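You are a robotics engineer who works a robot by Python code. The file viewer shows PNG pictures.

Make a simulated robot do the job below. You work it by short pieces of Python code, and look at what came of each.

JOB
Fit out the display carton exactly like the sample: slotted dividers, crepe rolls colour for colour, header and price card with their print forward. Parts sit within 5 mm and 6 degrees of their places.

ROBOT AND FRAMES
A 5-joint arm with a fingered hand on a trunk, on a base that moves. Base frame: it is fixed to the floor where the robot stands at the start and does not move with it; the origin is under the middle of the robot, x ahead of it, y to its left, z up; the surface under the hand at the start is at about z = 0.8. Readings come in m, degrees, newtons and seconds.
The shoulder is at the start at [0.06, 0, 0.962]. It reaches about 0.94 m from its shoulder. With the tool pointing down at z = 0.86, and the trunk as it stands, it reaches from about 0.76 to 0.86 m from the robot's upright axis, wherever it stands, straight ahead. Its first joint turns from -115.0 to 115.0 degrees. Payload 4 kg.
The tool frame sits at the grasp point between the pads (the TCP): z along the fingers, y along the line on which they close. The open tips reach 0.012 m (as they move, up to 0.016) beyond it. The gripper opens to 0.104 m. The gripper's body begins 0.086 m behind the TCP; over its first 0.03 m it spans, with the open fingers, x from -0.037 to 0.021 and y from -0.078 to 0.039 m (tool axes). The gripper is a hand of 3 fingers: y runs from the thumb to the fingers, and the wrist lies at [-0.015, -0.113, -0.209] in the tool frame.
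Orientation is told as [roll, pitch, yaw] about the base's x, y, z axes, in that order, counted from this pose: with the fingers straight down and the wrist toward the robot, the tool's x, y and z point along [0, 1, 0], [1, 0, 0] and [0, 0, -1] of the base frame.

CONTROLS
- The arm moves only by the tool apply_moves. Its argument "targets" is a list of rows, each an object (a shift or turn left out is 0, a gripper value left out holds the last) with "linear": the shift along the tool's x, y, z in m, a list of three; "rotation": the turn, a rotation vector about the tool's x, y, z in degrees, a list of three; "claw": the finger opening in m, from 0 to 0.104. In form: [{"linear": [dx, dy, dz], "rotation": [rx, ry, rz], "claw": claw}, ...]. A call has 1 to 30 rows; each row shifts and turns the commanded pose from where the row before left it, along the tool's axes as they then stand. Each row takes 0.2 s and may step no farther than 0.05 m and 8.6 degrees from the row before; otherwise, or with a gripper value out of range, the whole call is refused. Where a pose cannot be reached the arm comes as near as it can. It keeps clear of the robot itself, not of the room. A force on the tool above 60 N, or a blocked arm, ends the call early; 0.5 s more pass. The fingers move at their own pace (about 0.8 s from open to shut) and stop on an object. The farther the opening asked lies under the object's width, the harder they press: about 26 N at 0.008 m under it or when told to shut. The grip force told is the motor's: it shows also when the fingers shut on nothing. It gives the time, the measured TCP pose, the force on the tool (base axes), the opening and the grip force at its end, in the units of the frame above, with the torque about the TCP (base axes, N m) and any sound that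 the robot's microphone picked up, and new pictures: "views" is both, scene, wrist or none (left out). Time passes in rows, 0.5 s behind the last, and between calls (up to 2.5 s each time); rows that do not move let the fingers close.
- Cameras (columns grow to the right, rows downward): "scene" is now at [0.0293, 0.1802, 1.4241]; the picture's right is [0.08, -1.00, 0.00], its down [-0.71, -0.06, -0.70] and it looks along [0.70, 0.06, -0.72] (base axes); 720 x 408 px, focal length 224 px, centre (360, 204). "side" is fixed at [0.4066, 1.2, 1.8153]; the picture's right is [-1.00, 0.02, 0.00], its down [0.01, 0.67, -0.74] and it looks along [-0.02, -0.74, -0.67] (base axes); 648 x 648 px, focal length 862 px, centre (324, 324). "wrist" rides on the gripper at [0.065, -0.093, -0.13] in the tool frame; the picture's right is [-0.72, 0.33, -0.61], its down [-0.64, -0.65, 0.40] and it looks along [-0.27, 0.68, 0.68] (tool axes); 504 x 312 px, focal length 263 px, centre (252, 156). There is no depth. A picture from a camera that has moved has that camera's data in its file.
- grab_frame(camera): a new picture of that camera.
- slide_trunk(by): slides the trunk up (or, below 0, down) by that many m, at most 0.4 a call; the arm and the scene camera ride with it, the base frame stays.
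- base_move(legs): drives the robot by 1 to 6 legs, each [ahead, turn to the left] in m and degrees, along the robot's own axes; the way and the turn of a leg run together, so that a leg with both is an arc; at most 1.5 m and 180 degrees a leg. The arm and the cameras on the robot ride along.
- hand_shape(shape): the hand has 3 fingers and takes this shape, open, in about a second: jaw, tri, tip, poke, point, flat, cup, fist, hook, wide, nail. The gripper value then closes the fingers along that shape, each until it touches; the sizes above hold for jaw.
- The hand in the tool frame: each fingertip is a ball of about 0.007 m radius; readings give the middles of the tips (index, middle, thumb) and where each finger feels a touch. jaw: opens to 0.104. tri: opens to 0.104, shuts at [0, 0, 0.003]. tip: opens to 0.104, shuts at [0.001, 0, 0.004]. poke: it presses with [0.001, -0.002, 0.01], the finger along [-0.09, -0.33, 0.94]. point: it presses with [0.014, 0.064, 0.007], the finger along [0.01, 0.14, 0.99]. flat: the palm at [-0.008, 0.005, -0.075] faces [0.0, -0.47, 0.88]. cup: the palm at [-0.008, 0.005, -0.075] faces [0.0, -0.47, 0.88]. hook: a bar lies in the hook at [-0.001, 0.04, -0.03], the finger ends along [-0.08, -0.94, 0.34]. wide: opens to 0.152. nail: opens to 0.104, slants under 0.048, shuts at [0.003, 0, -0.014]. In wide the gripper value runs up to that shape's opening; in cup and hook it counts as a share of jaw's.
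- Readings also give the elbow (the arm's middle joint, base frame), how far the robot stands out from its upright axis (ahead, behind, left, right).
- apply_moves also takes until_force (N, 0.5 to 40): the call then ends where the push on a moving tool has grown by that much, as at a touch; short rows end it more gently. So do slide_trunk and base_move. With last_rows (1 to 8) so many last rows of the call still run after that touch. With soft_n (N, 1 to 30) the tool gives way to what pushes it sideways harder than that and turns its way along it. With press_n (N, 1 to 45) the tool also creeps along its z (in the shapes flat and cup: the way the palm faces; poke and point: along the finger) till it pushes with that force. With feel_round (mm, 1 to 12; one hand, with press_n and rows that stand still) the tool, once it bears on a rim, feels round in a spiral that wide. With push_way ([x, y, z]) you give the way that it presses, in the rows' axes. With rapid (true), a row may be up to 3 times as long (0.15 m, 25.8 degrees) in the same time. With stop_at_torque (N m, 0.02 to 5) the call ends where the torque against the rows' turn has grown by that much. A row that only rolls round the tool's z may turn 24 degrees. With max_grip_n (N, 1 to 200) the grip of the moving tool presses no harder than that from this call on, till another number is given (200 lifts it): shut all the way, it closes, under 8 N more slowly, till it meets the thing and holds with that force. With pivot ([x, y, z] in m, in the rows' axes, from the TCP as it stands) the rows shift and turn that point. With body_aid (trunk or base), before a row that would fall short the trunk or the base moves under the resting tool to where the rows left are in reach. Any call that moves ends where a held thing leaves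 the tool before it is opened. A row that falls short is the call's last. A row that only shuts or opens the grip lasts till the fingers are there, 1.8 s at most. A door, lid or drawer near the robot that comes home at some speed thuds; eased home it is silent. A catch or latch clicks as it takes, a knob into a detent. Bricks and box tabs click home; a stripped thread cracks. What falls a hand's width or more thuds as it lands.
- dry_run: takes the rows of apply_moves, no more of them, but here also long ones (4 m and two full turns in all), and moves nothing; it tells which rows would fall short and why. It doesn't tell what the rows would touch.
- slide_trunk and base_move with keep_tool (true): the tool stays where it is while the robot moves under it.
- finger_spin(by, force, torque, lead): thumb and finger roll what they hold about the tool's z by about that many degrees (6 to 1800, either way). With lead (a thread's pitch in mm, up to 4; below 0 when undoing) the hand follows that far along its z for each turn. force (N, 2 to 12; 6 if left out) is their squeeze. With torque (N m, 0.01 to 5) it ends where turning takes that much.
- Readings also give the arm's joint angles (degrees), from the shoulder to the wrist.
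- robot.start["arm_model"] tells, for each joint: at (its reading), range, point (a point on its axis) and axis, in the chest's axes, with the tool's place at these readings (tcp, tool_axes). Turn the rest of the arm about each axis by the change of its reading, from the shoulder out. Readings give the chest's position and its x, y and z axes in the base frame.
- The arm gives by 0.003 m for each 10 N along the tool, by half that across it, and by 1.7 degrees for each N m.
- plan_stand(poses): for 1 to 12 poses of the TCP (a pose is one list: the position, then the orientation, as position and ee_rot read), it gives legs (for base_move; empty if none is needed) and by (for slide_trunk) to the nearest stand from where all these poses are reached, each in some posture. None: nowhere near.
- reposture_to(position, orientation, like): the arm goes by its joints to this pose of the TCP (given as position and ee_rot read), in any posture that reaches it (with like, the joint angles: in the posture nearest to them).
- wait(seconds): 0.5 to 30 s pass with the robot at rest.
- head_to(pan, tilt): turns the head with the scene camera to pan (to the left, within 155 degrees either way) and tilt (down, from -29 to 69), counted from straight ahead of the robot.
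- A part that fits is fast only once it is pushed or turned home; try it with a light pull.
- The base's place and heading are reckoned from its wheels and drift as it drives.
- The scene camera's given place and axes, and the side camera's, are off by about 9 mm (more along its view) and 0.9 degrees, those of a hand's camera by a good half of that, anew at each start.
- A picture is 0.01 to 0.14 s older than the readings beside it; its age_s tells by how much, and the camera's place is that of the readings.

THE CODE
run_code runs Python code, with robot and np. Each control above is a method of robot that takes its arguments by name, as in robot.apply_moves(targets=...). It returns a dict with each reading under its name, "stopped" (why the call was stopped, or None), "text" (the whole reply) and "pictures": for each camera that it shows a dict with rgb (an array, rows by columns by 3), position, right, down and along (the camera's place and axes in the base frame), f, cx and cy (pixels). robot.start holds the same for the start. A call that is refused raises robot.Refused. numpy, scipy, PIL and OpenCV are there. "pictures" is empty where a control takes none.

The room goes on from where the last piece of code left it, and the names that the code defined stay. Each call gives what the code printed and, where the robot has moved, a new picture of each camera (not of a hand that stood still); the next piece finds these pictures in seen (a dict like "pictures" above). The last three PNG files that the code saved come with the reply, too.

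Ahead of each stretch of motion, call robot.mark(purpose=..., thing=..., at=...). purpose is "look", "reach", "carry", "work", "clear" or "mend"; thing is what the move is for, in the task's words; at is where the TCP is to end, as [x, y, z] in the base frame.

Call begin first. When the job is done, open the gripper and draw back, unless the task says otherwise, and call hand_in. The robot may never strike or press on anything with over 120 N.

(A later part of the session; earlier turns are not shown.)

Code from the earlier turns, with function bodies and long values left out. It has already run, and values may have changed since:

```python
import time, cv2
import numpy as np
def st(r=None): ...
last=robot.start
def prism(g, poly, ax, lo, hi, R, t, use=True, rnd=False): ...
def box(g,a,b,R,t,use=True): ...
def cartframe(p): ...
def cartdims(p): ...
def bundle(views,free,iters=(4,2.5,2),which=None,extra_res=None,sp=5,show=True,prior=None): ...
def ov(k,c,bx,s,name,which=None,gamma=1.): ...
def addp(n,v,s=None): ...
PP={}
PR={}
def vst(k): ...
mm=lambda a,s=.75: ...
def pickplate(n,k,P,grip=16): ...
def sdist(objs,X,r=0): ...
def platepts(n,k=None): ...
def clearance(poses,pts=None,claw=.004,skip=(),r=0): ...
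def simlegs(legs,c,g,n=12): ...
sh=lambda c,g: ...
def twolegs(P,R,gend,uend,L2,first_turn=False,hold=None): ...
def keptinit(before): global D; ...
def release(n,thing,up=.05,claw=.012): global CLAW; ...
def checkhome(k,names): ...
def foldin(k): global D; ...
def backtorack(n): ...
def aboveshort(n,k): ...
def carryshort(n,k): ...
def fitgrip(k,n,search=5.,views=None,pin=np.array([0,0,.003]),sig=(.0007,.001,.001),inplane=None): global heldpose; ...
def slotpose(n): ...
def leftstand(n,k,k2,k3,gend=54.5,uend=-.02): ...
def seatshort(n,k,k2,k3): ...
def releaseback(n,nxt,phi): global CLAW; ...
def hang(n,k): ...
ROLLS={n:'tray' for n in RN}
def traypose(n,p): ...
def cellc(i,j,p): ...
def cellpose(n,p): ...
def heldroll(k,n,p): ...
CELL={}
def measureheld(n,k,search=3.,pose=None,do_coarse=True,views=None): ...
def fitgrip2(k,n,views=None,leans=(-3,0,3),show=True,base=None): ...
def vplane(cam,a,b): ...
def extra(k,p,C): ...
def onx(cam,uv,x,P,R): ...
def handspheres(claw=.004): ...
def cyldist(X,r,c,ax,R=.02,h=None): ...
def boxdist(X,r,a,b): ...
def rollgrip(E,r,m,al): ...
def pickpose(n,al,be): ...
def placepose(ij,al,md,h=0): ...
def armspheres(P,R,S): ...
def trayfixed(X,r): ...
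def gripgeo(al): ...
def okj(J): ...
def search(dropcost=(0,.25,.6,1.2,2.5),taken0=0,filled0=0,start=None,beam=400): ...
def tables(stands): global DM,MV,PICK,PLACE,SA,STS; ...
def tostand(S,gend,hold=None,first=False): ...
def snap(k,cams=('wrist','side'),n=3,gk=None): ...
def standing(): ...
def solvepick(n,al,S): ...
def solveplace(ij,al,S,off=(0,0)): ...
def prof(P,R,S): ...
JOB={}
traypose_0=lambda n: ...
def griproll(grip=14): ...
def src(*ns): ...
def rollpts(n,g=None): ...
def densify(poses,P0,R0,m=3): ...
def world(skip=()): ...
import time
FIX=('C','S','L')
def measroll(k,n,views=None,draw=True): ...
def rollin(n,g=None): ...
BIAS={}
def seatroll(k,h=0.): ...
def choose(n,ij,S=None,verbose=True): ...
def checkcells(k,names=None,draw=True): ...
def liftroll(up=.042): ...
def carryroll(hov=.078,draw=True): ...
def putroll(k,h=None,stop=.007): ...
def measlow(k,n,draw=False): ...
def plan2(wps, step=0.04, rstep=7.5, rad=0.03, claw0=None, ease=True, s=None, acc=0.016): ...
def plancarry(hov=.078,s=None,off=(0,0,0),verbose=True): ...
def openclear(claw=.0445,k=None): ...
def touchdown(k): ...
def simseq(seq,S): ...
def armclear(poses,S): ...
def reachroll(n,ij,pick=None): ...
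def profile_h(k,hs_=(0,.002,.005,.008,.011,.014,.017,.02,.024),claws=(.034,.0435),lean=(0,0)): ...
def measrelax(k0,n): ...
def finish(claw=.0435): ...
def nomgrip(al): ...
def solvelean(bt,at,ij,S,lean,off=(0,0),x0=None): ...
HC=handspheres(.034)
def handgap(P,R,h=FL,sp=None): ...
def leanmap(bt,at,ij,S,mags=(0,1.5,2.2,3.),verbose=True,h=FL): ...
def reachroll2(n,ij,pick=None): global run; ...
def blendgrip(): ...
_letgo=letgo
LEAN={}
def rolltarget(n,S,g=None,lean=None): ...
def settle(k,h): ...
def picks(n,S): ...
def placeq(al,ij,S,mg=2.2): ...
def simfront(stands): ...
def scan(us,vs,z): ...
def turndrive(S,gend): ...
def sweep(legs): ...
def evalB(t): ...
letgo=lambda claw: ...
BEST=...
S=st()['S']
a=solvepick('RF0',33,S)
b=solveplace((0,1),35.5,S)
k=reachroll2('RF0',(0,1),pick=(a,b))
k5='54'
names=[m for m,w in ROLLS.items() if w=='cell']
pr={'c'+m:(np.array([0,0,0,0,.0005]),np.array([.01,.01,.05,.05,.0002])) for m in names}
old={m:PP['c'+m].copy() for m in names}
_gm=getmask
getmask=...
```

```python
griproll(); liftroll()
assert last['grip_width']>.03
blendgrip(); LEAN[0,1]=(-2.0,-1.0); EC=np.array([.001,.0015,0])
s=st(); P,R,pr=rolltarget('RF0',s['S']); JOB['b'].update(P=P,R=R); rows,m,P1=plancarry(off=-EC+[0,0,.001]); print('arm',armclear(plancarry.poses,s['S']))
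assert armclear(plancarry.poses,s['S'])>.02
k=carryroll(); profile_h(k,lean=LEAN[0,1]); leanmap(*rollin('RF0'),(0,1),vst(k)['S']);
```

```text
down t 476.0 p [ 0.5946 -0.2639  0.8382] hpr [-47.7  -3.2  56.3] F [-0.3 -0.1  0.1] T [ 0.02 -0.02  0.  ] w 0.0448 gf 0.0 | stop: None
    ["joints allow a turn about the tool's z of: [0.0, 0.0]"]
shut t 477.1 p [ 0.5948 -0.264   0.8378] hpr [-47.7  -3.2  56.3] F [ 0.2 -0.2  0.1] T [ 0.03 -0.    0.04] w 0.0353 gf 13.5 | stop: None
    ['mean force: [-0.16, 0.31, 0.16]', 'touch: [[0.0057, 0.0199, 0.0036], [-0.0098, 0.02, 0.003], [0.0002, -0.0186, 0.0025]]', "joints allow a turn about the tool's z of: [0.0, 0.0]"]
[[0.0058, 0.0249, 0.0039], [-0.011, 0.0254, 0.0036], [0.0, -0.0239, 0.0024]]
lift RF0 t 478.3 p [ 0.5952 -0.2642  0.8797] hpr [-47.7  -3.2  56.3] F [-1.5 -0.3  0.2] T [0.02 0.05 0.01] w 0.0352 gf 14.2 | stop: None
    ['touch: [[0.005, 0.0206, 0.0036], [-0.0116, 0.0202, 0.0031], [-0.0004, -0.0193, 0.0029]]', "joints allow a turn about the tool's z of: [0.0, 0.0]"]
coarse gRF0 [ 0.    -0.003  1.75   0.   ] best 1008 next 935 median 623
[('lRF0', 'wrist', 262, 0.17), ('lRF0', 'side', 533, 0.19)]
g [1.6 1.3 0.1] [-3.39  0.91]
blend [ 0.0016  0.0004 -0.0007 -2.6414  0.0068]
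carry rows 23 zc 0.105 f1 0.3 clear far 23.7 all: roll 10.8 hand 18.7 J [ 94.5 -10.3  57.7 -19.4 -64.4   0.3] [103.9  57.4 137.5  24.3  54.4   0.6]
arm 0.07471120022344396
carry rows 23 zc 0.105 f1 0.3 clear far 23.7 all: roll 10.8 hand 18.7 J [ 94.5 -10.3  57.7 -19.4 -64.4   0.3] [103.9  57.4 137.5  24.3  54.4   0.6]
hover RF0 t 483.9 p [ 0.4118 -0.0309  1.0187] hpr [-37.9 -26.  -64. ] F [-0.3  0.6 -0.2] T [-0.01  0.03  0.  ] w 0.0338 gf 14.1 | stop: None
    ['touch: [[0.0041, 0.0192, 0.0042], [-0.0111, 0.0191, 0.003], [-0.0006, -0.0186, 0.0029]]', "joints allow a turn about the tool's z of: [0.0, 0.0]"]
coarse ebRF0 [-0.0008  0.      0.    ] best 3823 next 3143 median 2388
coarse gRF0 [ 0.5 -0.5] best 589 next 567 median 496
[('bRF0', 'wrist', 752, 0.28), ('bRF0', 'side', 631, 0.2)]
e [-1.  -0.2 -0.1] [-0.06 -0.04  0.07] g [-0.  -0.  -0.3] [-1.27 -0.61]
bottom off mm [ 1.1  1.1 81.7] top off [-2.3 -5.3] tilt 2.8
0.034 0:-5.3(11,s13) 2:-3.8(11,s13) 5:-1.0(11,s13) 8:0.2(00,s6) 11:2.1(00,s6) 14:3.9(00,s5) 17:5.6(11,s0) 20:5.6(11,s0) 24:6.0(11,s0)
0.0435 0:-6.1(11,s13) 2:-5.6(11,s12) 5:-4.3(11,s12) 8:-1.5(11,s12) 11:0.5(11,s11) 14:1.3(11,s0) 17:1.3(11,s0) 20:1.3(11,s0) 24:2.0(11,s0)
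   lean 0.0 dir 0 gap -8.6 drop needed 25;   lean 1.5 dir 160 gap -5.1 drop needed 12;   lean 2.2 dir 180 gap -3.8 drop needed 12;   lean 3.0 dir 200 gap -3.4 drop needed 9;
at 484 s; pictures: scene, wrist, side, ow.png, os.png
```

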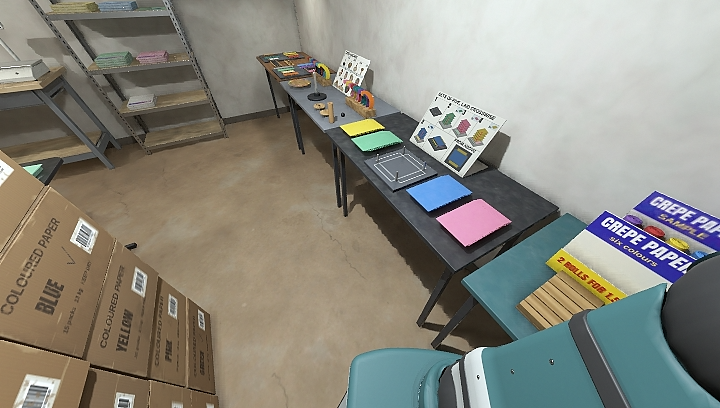

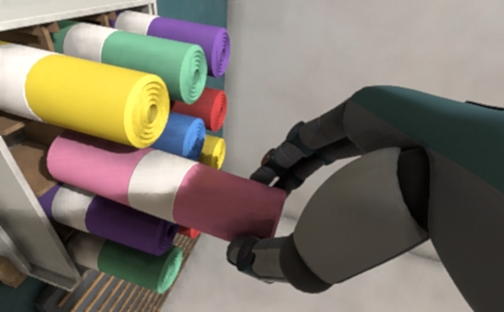

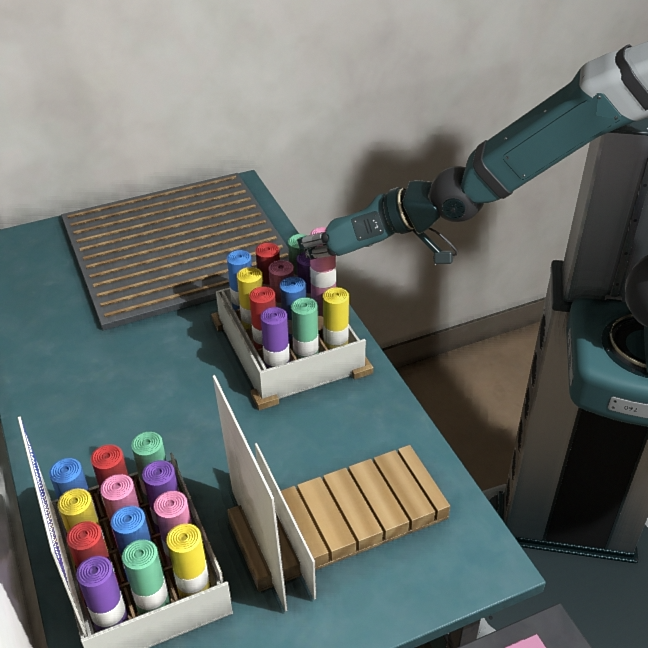

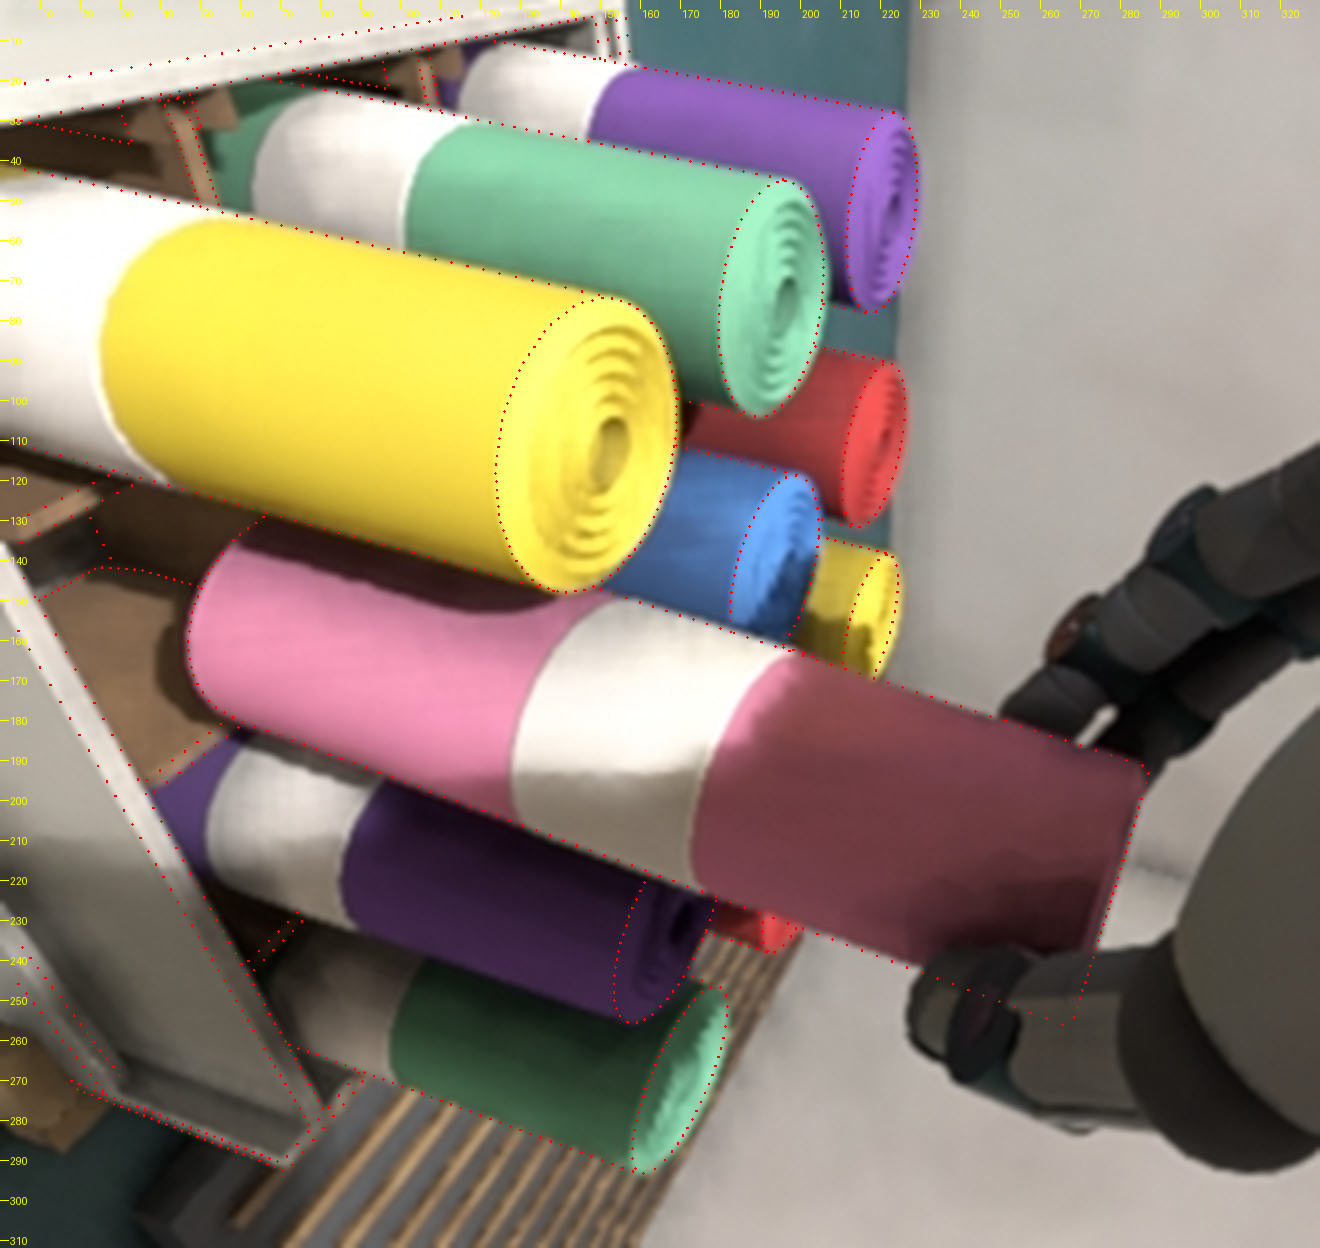

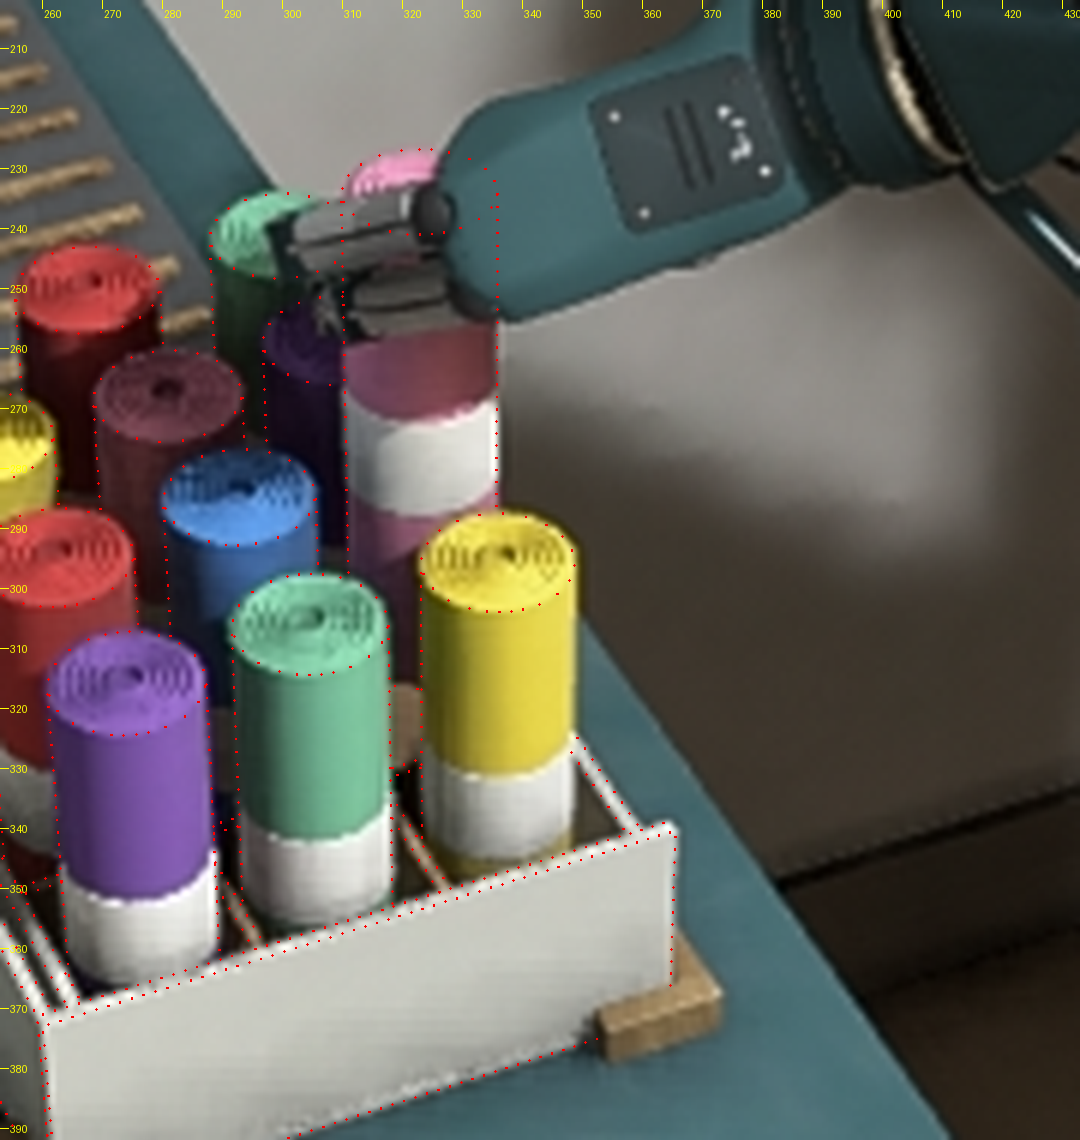

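```python
def sidemask(poly):
    m=np.zeros((648,648),np.uint8); cv2.fillPoly(m,[np.array(poly,np.int32)],1); return m>0
MS=sidemask([(296,237),(320,232),(325,229),(326,222),(333,214),(380,200),(480,150),(480,260),(340,259),(308,261),(301,251)])
getmask=lambda k_,c,p:(MS if c=='side' else _gm(k_,c,p)); n='RF0'
try:
    bundle([(k,'wrist'),(k,'side')],['e'+k,'g'+n],iters=(2.5,2,1.5),which=FIX+('R',),sp=1.5,show=False,prior={'e'+k:(np.zeros(6),np.array([.003,.003,.001,.15,.15,.25])),'g'+n:(np.zeros(5),np.array([.002,.002,.003,4,3]))})
    c,ax=heldroll(k,n,PP); cc=cellc(*CELL[n],PP); print(PP['g'+n],'bottom',((c+ax*PP['hr']/2-cc)*1e3).round(1),'top',((c-ax*PP['hr']/2-cc)*1e3).round(1))
    ov(k,'side',(290,215,350,300),12,'os.png',which=FIX+('R',),gamma=.6)
finally: getmask=_gm
LEAN[0,1]=(-2.2,-.6); profile_h(k,lean=LEAN[0,1])
```

```text
[('bRF0', 'wrist', 1117, 0.31), ('bRF0', 'side', 1193, 0.2)]
[-0.0001  0.     -0.0004 -1.3032 -0.6844] bottom [ 1.1  1.  81.7] top [ -1.9  -5.4 228.7]
0.034 0:-4.6(11,s13) 2:-3.3(11,s13) 5:-1.9(00,s6) 8:-0.7(00,s6) 11:1.2(00,s6) 14:2.9(00,s5) 17:4.9(00,s5) 20:6.3(11,s0) 24:6.6(11,s0)
0.0435 0:-6.1(11,s13) 2:-4.9(11,s12) 5:-3.8(11,s12) 8:-1.2(11,s12) 11:1.0(11,s11) 14:2.1(11,s0) 17:2.1(11,s0) 20:2.1(11,s0) 24:2.7(11,s0)
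at 484 s; pictures: os.png
```

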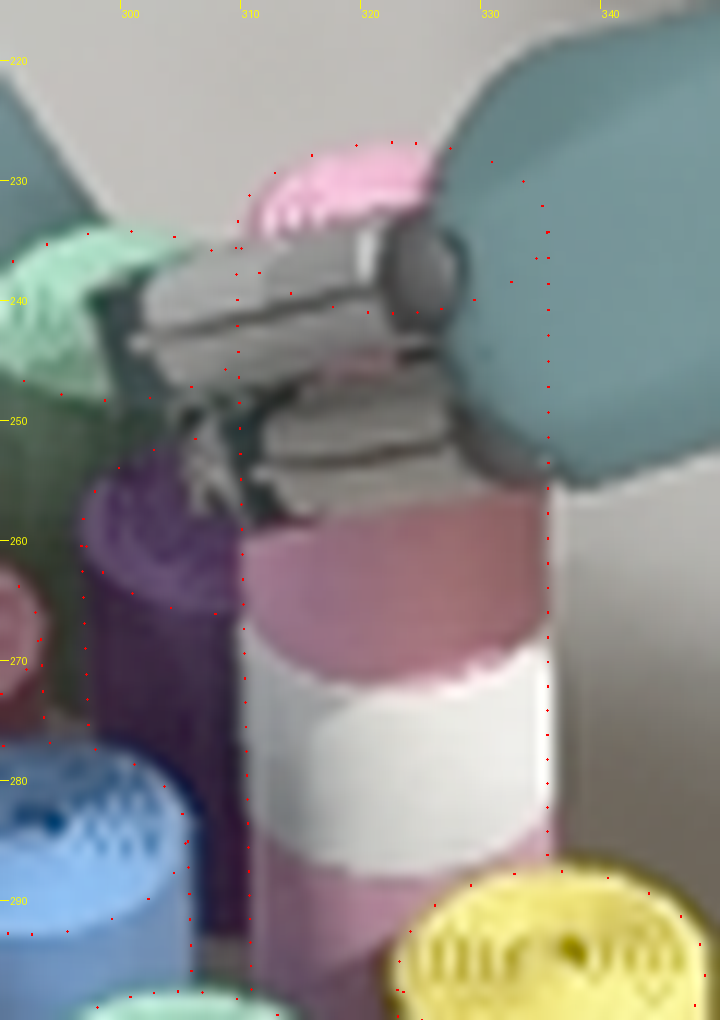

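```python
LEAN[0,1]=(-2.0,-.9); BIAS[0,1]=(.0005,.0007)
P,R,pr=rolltarget('RF0',vst(k)['S']); print('camera gap',handgap(P,R,.012,HC[-4:]),'body',handgap(P,R,.012,HC[-12:-4]),'mcp',handgap(P,R,.012,HC[[8,9,10,19,20,21]]),'thumb',handgap(P,R,.012,HC[22:34]))
assert handgap(P,R,.012,HC[-12:])>.008
k2=putroll(k,stop=.021)
assert np.linalg.norm(JOB['bot'][:2]-BIAS[0,1])<.004
k3=settle(k2,.0125)
```

```text
camera gap 0.10329301651639489 body 0.02388825106041569 mcp 0.007698190926877518 thumb 0.024501920010232634
rows 6 roll clear 0.0032 hand 0.0057
lower t 486.8 p [ 0.4091 -0.0261  0.9569] hpr [-37.6 -27.9 -64.7] F [-0.3 -0.6 -0.4] T [ 0.   -0.02 -0.01] w 0.0335 gf 14.1 | stop: None
    ['touch: [[0.005, 0.0203, 0.0043], [-0.0107, 0.0192, 0.0038], [-0.001, -0.0189, 0.0032]]', "joints allow a turn about the tool's z of: [0.0, 0.0]"]
coarse esRF0 [0.0008 0.     0.0015] best 3707 next 3361 median 2594
[('sRF0', 'wrist', 548, 0.27), ('sRF0', 'side', 622, 0.22)]
e [-0.5 -0.1  1.6] [0.03 0.07 0.1 ] bottom off mm [ 1.2  2.6 20.6] top off [-4.6  0.1]
last bit t 487.9 p [ 0.4075 -0.0274  0.9499] hpr [-37.9 -27.9 -64.9] F [ 0.6  0.3 -1.3] T [ 0.01 -0.   -0.03] w 0.0345 gf 3.1 | stop: None
    ['touch: [[0.0071, 0.02, 0.0036], [-0.0106, 0.0186, 0.0035], [-0.0004, -0.0201, 0.0023]]', "joints allow a turn about the tool's z of: [0.0, 0.0]"]
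coarse etRF0_ [ 0.0015  0.     -0.0015] best 3530 next 3184 median 2282
[('tRF0_', 'wrist', 544, 0.34), ('tRF0_', 'side', 624, 0.21)]
e [0.3 0.2 0.7] [0.08 0.14 0.1 ] bottom off mm [ 1.   1.5 12.4] top off [-4.9 -1.2]
gap closed 2.2 open 2.9
at 488 s; pictures: scene, wrist, side
```

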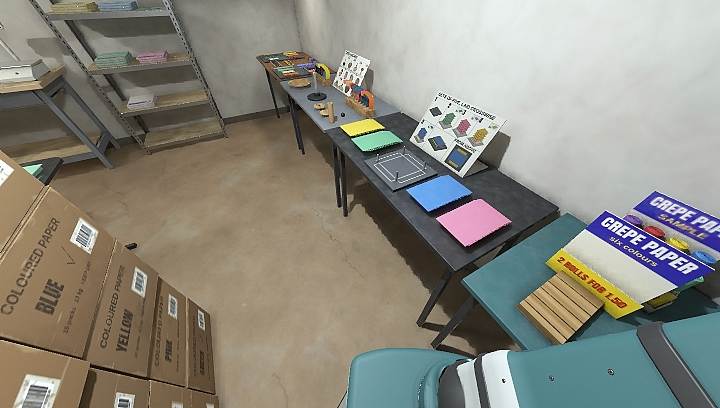

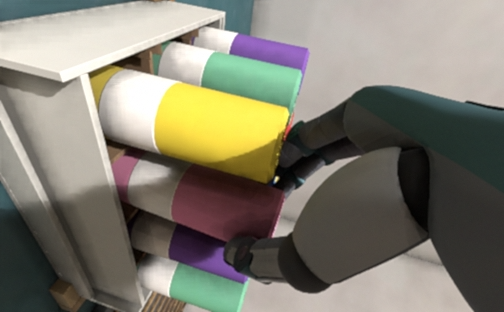

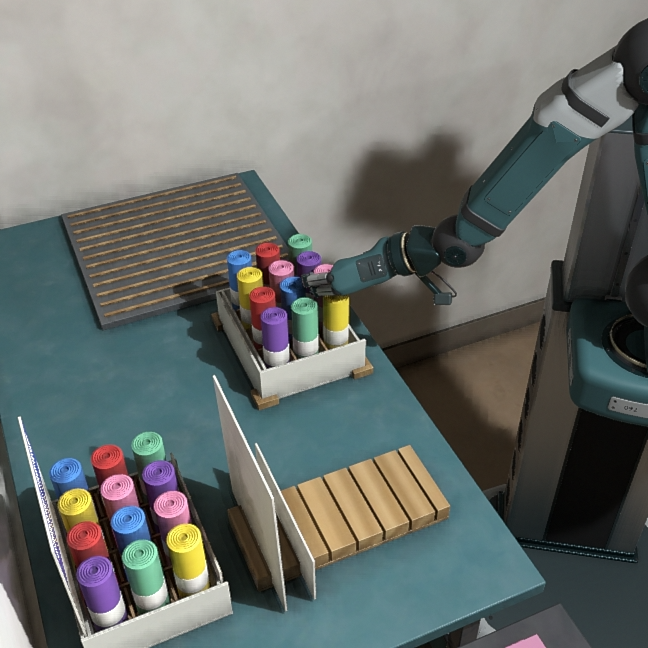

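```python
letgo=lambda claw:_letgo(claw,up=.04)
finish()
ov('rRF0','wrist',(0,0,330,312),4,'ow.png',which=FIX+('R',)); ov('rRF0','side',(270,230,370,350),9,'os.png',which=FIX+('R',),gamma=.6)
```

```text
let go t 489.9 p [ 0.4088 -0.0279  0.989 ] hpr [-37.9 -27.7 -64.8] F [-0.8 -0.4 -0.9] T [-0.03 -0.02  0.03] w 0.0424 gf 0.0 | stop: None
    ["joints allow a turn about the tool's z of: [0.0, 0.0]"]
coarse erRF0 [ 0.      0.0015 -0.0015] best 4456 next 3825 median 2904
coarse cRF0 [-0.0008  0.0037] best 367 next 344 median 184
[('rRF0', 'wrist', 754, 0.27), ('rRF0', 'side', 629, 0.2)]
RF0 (0, 1) off mm [-0.5  3.8  0.4] tilt [-0.1  0.1] | others {'RF1': [2.4, -2.0], 'RF2': [1.1, -3.7], 'RF3': [-0.7, 2.4], 'RF4': [-1.2, -2.7], 'RF5': [2.6, 2.2], 'RN0': [-0.9, 1.7], 'RN1': [1.4, -1.0], 'RN2': [-0.6, 1.0], 'RN3': [-2.1, 0.3], 'RN4': [-2.5, 1.6], 'RN5': [-0.8, -2.1]}
at 490 s; pictures: scene, wrist, side, ow.png, os.png
```

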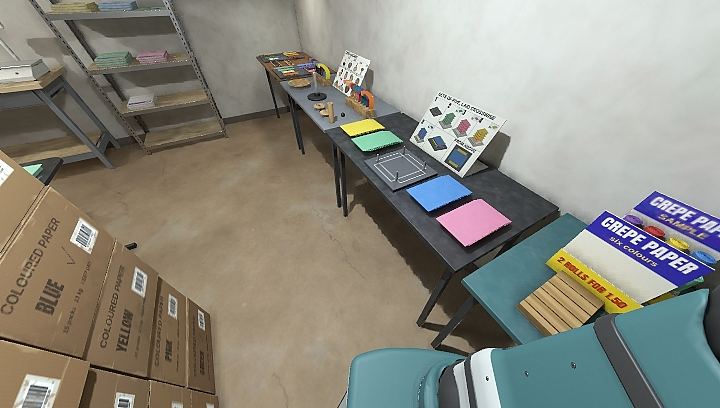

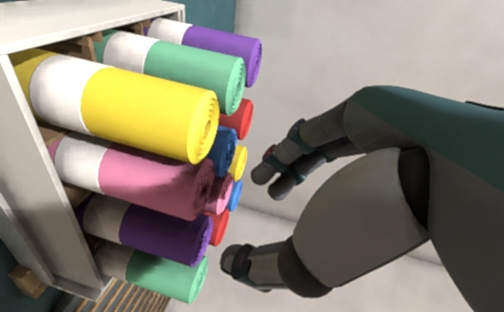

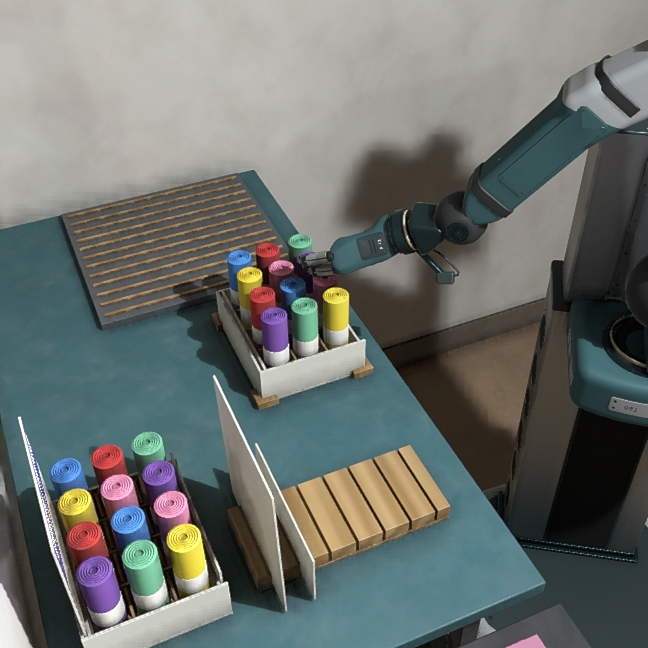

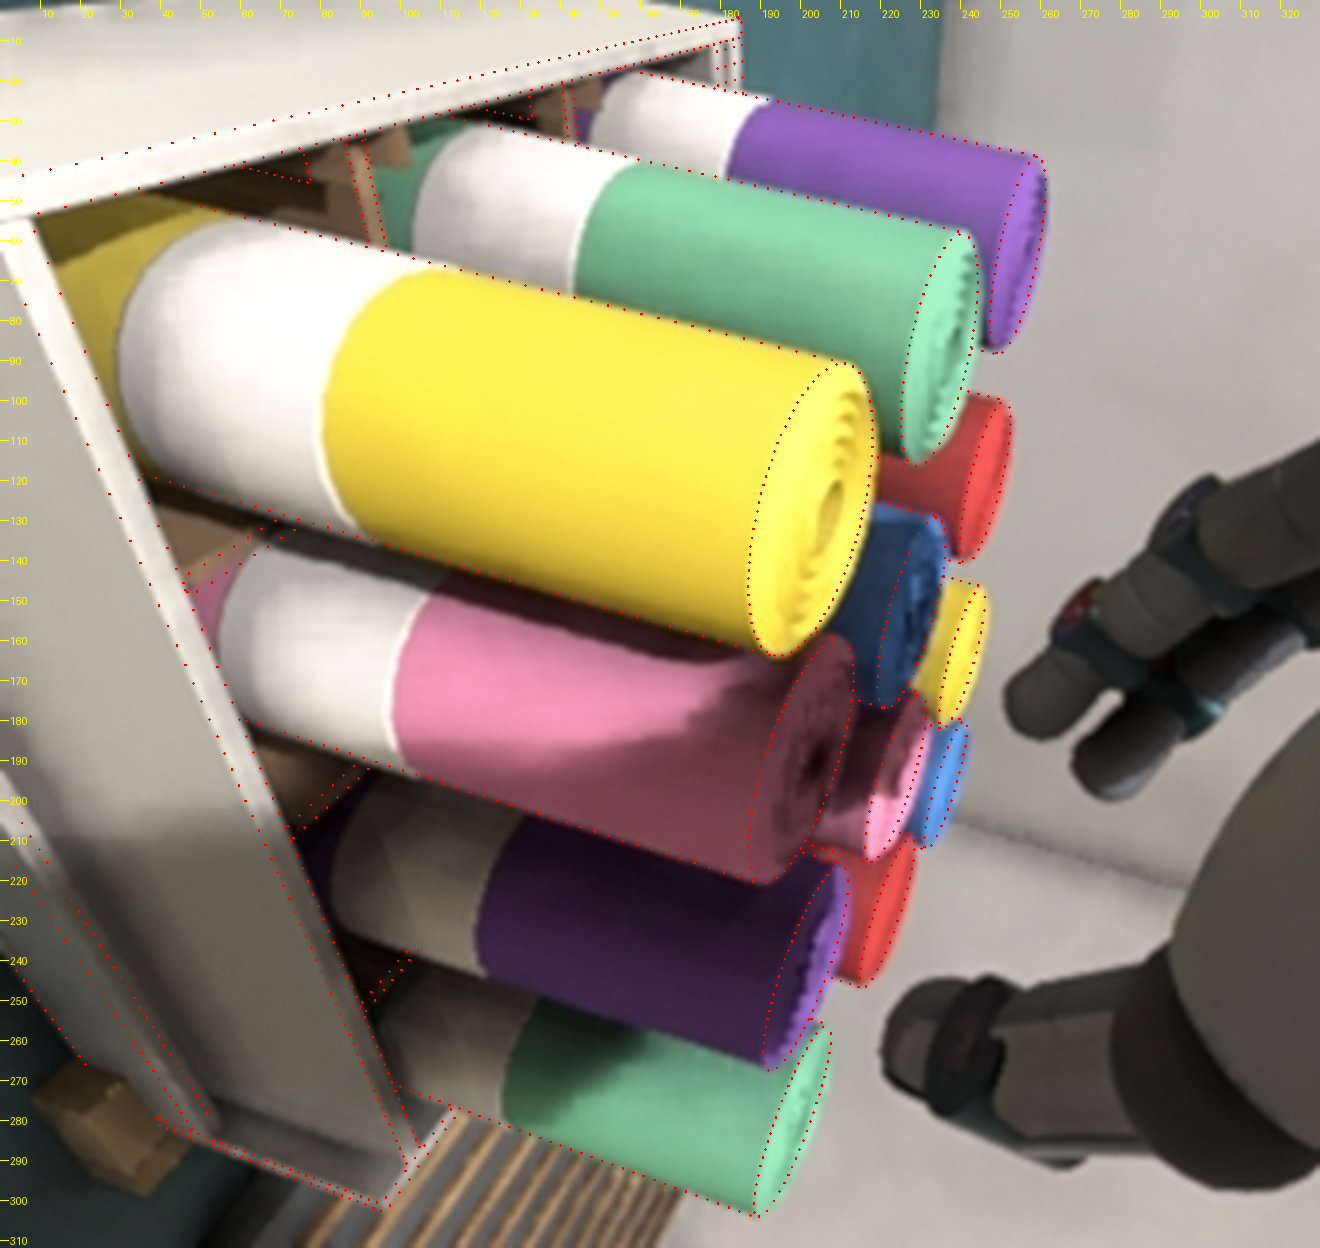

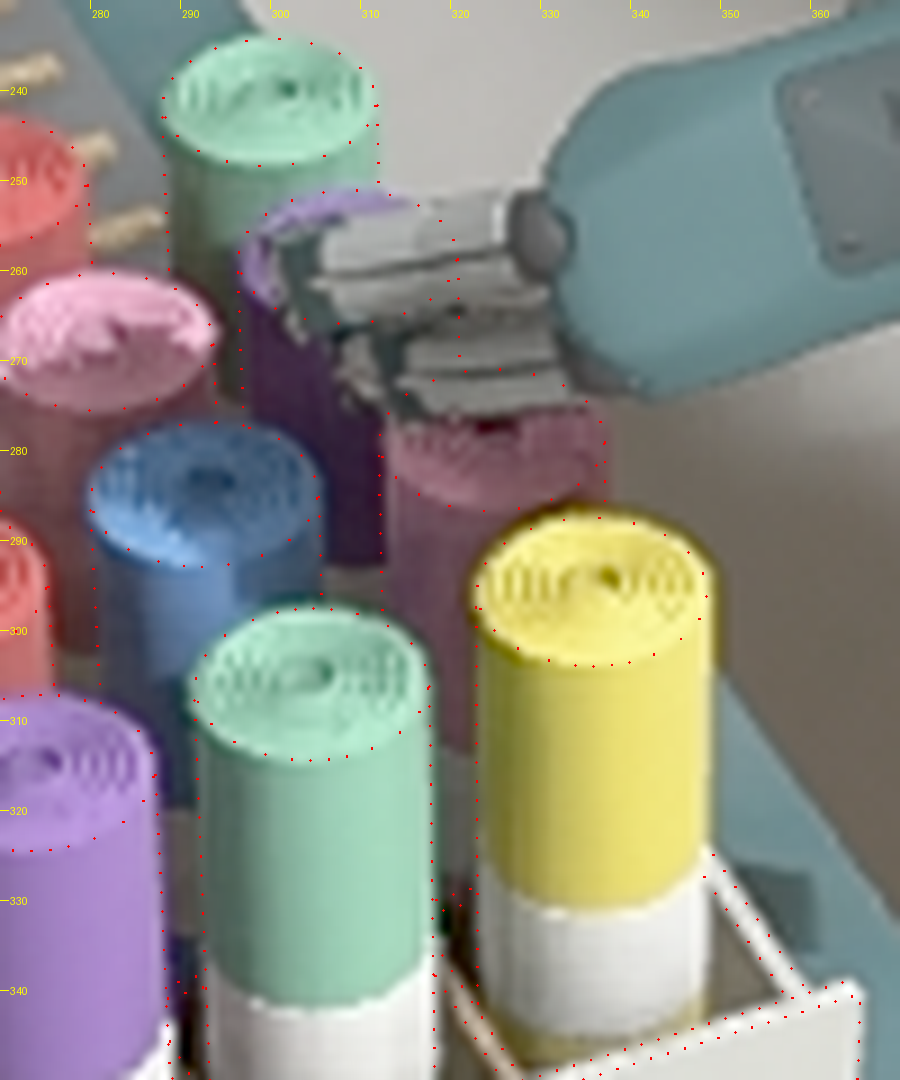

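```python
k='r2RF0'; snap(k,cams=('wrist','side'),n=12); PP['e'+k]=PP['erRF0'].copy()
BEST.update(RF1=[1.6,-1.3],RF2=[.7,-3.7])
for m,x in BEST.items(): PP['c'+m]=np.r_[np.array(x)/1e3,0,0,.0005]
MS=sidemask([(298,256),(308,251),(326,249),(333,238),(380,222),(480,170),(480,280),(340,275),(333,277),(312,279),(304,272)])
getmask=lambda k_,c,p:(MS if c=='side' else _gm(k_,c,p))
pr={'e'+k:(np.zeros(6),np.array([.003,.003,.001,.15,.15,.25])),'cRF0':(np.array([0,0,0,0,.0005]),np.array([.01,.01,.05,.05,.0002]))}
try:
    bundle([(k,'wrist')],['e'+k],iters=(2,1.5),which=FIX+tuple(BEST),sp=3,show=True,prior=pr)
    for views in ([(k,'wrist')],[(k,'side')],[(k,'wrist'),(k,'side')]):
        PP['cRF0']=np.array([-.0007,.004,0,0,.0005]); bundle(views,['cRF0'],iters=(2,1.5),which={(k,'wrist'):('RF0',),(k,'side'):('RF0',)},sp=1 if len(views)==1 else 1.5,show=True,prior=pr)
    ov(k,'side',(300,262,350,305),20,'os.png',which=('RF0',),gamma=.5)
finally: getmask=_gm
ov(k,'wrist',(30,110,240,240),6,'ow.png',which=FIX+('R',),gamma=.6)
```

```text
er2RF0 [-0.0007  0.0015  0.0004 -0.0957 -0.0012  0.0184] +- [0.0001 0.0001 0.0001 0.0452 0.053  0.0363]
[('r2RF0', 'wrist', 641, 0.31)]
cRF0 [-0.0006  0.0038  0.0013 -0.0038  0.0005] +- [0.0005 0.0006 0.0493 0.0486 0.0002]
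[('r2RF0', 'wrist', 99, 0.2)]
cRF0 [-0.0012  0.0045 -0.0002 -0.0002  0.0005] +- [0.0006 0.0008 0.05   0.05   0.0002]
[('r2RF0', 'side', 27, 0.12)]
cRF0 [-0.001   0.0042  0.0005 -0.0009  0.0005] +- [0.0003 0.0005 0.0492 0.0485 0.0002]
[('r2RF0', 'wrist', 77, 0.15), ('r2RF0', 'side', 18, 0.08)]
at 490 s; pictures: os.png, ow.png
```

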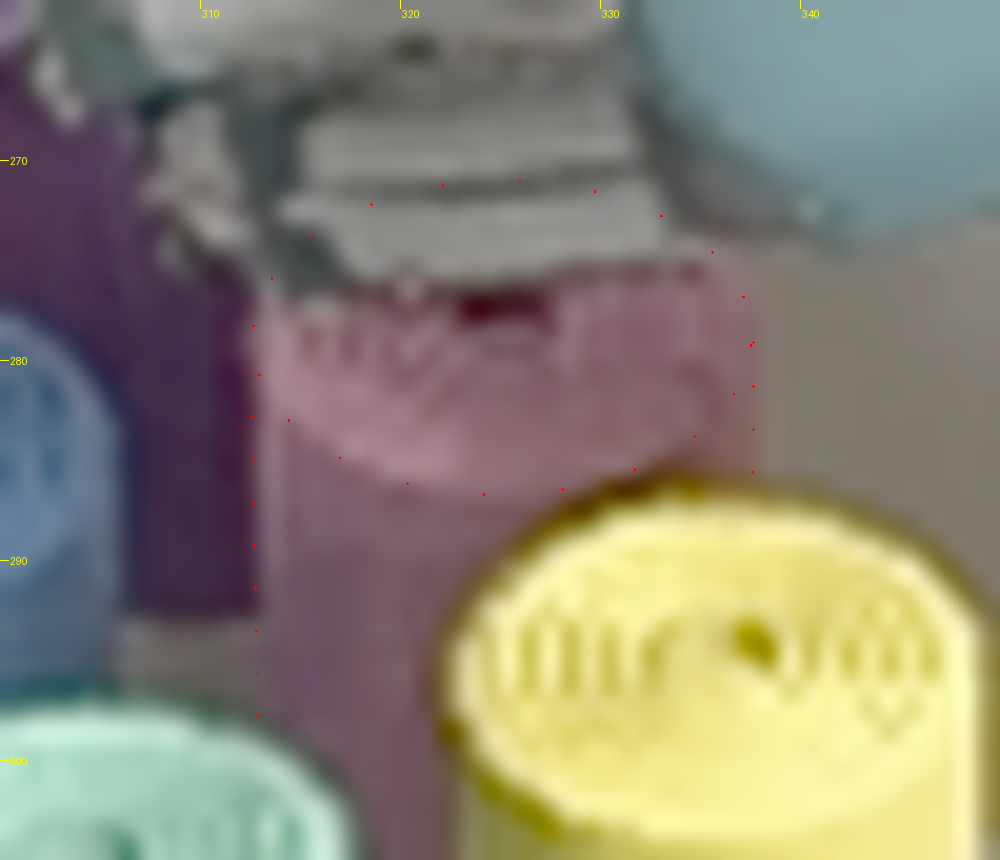

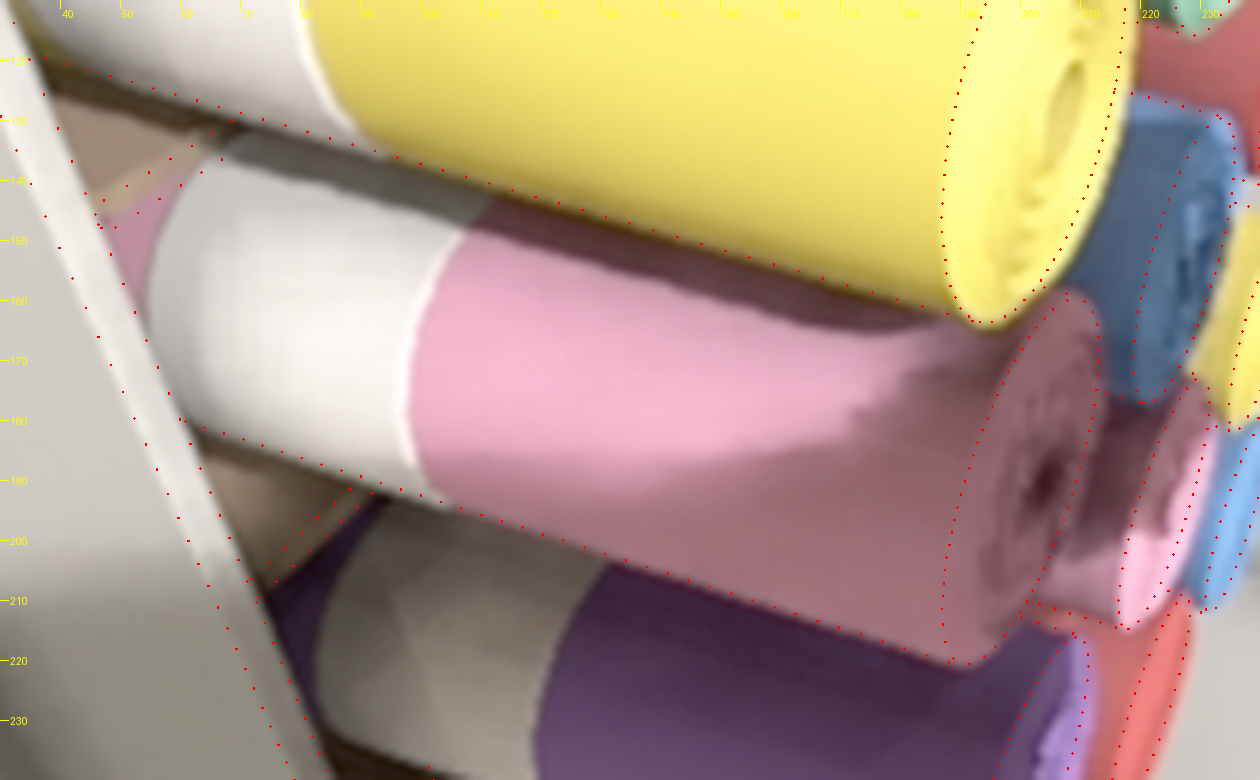

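```python
PP['cRF0']=np.array([-.001,.0043,0,0,.0005])
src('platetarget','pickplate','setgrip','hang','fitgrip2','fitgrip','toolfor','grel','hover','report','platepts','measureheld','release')
```

```text
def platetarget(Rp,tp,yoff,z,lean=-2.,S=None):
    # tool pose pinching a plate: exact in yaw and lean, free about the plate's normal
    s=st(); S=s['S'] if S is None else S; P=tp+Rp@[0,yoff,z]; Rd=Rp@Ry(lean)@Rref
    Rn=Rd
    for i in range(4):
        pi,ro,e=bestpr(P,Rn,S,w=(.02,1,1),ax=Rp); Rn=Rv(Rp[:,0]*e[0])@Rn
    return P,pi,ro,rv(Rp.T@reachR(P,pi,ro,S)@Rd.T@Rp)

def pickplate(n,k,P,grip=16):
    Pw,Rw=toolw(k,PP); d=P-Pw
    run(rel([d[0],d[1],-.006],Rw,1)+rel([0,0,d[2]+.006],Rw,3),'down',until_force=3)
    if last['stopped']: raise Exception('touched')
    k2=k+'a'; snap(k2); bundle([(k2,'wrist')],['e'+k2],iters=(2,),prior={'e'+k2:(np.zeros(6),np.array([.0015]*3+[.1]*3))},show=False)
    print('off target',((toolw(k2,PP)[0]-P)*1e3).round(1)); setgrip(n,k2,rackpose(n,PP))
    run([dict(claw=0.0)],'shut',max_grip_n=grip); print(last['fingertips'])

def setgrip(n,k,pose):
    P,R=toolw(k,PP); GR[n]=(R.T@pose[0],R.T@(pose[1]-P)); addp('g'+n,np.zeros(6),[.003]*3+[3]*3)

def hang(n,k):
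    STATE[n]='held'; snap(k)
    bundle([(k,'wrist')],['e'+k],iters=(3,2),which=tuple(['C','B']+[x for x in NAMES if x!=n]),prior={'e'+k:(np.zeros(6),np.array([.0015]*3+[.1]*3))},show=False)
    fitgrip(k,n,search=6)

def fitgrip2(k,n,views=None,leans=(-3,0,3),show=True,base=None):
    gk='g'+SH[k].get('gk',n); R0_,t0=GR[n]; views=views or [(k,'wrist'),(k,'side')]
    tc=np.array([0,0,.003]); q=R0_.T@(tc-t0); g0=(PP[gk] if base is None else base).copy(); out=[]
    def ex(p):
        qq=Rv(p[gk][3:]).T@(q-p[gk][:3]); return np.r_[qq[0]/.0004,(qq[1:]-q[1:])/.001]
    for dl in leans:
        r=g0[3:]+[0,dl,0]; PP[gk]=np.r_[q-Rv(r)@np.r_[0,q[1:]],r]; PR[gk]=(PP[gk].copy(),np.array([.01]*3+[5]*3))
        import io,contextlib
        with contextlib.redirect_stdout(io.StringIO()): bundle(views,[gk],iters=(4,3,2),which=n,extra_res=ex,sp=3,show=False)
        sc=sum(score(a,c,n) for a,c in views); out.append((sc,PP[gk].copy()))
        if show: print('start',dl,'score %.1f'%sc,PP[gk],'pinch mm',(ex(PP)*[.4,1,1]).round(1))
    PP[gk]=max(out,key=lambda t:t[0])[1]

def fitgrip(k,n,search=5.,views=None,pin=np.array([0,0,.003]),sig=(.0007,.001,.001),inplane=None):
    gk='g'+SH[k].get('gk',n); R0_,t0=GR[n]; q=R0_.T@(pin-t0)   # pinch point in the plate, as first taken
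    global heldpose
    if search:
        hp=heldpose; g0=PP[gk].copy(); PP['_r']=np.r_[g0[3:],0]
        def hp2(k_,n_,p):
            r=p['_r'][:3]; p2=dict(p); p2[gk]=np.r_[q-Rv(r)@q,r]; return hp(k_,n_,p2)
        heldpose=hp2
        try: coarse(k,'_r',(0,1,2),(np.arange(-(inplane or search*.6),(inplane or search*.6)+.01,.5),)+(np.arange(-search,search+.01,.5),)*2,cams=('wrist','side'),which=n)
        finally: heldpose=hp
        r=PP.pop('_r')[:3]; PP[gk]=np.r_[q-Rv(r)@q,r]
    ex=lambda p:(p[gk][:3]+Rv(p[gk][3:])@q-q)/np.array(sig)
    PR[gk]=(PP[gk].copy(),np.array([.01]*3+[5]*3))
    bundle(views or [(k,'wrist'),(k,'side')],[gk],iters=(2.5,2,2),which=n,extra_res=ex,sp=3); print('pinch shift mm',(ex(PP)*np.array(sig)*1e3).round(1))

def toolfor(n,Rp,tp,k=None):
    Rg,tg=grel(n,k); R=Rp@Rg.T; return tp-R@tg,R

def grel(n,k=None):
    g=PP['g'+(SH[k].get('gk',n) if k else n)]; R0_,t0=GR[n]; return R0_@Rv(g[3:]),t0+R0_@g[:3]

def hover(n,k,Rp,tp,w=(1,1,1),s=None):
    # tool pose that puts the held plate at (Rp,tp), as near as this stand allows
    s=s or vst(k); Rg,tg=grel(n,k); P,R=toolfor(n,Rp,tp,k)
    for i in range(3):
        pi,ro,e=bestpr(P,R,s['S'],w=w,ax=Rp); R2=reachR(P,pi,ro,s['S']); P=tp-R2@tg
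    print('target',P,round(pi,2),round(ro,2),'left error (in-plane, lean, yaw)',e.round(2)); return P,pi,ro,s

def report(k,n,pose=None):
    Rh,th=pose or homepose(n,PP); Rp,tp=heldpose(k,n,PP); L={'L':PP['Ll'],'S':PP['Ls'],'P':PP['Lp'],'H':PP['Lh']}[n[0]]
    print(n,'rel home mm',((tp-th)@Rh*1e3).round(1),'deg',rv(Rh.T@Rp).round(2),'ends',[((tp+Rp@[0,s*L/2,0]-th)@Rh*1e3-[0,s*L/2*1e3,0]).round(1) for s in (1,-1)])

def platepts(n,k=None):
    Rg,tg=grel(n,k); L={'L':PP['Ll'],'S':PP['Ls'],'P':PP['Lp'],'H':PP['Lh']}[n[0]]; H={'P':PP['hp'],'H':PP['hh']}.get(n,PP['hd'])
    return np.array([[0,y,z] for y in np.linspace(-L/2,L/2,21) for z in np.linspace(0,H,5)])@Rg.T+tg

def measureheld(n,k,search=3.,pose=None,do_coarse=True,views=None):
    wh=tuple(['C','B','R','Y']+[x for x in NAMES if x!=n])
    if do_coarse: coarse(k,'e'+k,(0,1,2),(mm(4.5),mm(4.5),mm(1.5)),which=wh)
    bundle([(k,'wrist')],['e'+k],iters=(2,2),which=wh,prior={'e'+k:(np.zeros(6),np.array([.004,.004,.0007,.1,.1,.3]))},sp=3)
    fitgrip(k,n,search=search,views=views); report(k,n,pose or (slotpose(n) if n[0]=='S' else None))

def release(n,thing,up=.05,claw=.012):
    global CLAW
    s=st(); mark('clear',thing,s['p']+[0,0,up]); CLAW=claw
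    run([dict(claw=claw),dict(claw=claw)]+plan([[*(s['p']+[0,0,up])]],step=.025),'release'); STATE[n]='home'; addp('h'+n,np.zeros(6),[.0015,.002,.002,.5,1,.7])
at 490 s; pictures: none, as the robot has not moved
```

```python
print({x:PR.get(x) for x in ('cart','cd','tw','gs','gp','hl','pitch')})
KEEP={x:np.copy(PP[x]) for x in PP}
def cartobjs(p):
    R,t=cartframe(p); Du,Wv,H=p['cd']; w=p['tw']; a,b=Du/2,Wv/2; uf,ub,uc=cartdims(p); o=[]; f=p['fr']; k=p['bk']
    for s in (1,-1): o.append(box('Cs%d'%s,[-a,s*(b-w),0],[a,s*b,H],R,t))
    bi=b-w+1e-4
    o+=[box('Cb',[a-w+k[0],-bi,0],[a+k[1],bi,H],R,t),box('Cbi',[ub+k[2],-bi,0],[ub+w+k[3],bi,H],R,t),box('Cfi',[uf-w+f[0],-bi,0],[uf+f[1],bi,H+f[4]],R,t),box('Cl',[-a+f[2],-bi,0],[-a+w+f[3],bi,p['hl']],R,t),box('Cf',[-a+1e-3,-bi,0],[a-1e-3,bi,w],R,t,False)]
    gg,gt,gd,gh,gc=p['guide']
    for s in (1,-1):
        for k in (1,-1):
            for m in (1,-1):
                c=uc+k*p['pitch']/2
                o.append(prism('Cg%d%d%d'%(s,k,m),[(c+m*gg/2,w),(c+m*(gg/2+gt),w),(c+m*(gg/2+gt),gh),(c+m*gg/2,gh-gc)],1,s*(b-w-gd),s*(b-w),R,t,False))
            o.append(box('K',[k*(a-.02),s*(b+.0005),0],[k*(a+.01),s*(b+.01),.012],R,t,False)); o.append(box('K',[k*(a+.0005),s*(b-.02),0],[k*(a+.01),s*(b+.01),.012],R,t,False))
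    return o
addp('fr',np.zeros(5),[.001]*5); addp('bk',np.zeros(4),[.001]*4); PP['hl']=.024; PR['hl']=(np.array(.024),np.array(.004))
shots=['r2RF2','rRF1','tRF0_','rRN4','bRN5','r2RF5','bRN3']
pr={'e'+x:(PP['e'+x].copy(),np.array([.002,.002,.001,.12,.12,.2])) for x in shots}
t0=time.time(); bundle([(x,'wrist') for x in shots],['fr','bk','hl']+['e'+x for x in shots],iters=(2.5,1.5),which=FIX+('R',),sp=5,show=False,prior=pr); print(time.time()-t0)
print('fr',PP['fr']*1e3,'bk',PP['bk']*1e3,'hl',PP['hl']); print({x:(PP['e'+x]*[1e3,1e3,1e3,1,1,1]).round(2).tolist() for x in shots})
ov('tRF0_','wrist',(0,0,170,312),5,'ow.png',which=('C',),gamma=1.6); ov('rRN4','wrist',(0,0,130,260),6,'os.png',which=('C',),gamma=1.6)
```

```text
{'cart': (array([ 0.4675, -0.0562, -0.2   ]), array([0.02, 0.02, 2.  ])), 'cd': (array([0.178, 0.214, 0.066]), array(0.005)), 'tw': (0.004, 5e-05), 'gs': (0.0043, 0.0001), 'gp': (0.0045, 0.001), 'hl': (array(0.022), array(0.005)), 'pitch': (array(0.0529), array(0.0005))}
[('r2RF2', 'wrist', 407, 0.2), ('rRF1', 'wrist', 398, 0.22), ('tRF0_', 'wrist', 408, 0.27), ('rRN4', 'wrist', 611, 0.29), ('bRN5', 'wrist', 365, 0.09), ('r2RF5', 'wrist', 629, 0.26), ('bRN3', 'wrist', 427, 0.13)]
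43.73069930076599
fr [ 0.0181  0.1827  0.1416  0.3117 -0.5954] bk [-0.0212  0.5109 -0.5428 -0.0278] hl 0.024516281163426037
{'r2RF2': [1.0, -0.0, 0.09, 0.08, 0.14, -0.22], 'rRF1': [-0.44, 1.26, -0.24, -0.11, 0.04, -0.08], 'tRF0_': [-0.21, 0.4, 0.82, 0.05, 0.17, 0.04], 'rRN4': [0.33, -0.02, 0.23, -0.18, 0.39, 0.11], 'bRN5': [1.31, -2.19, -0.1, 0.02, -0.02, 0.13], 'r2RF5': [-0.01, -0.82, -0.36, 0.04, -0.23, 0.08], 'bRN3': [0.75, -1.48, 1.04, 0.11, 0.07, 0.1]}
at 490 s; pictures: ow.png, os.png
```

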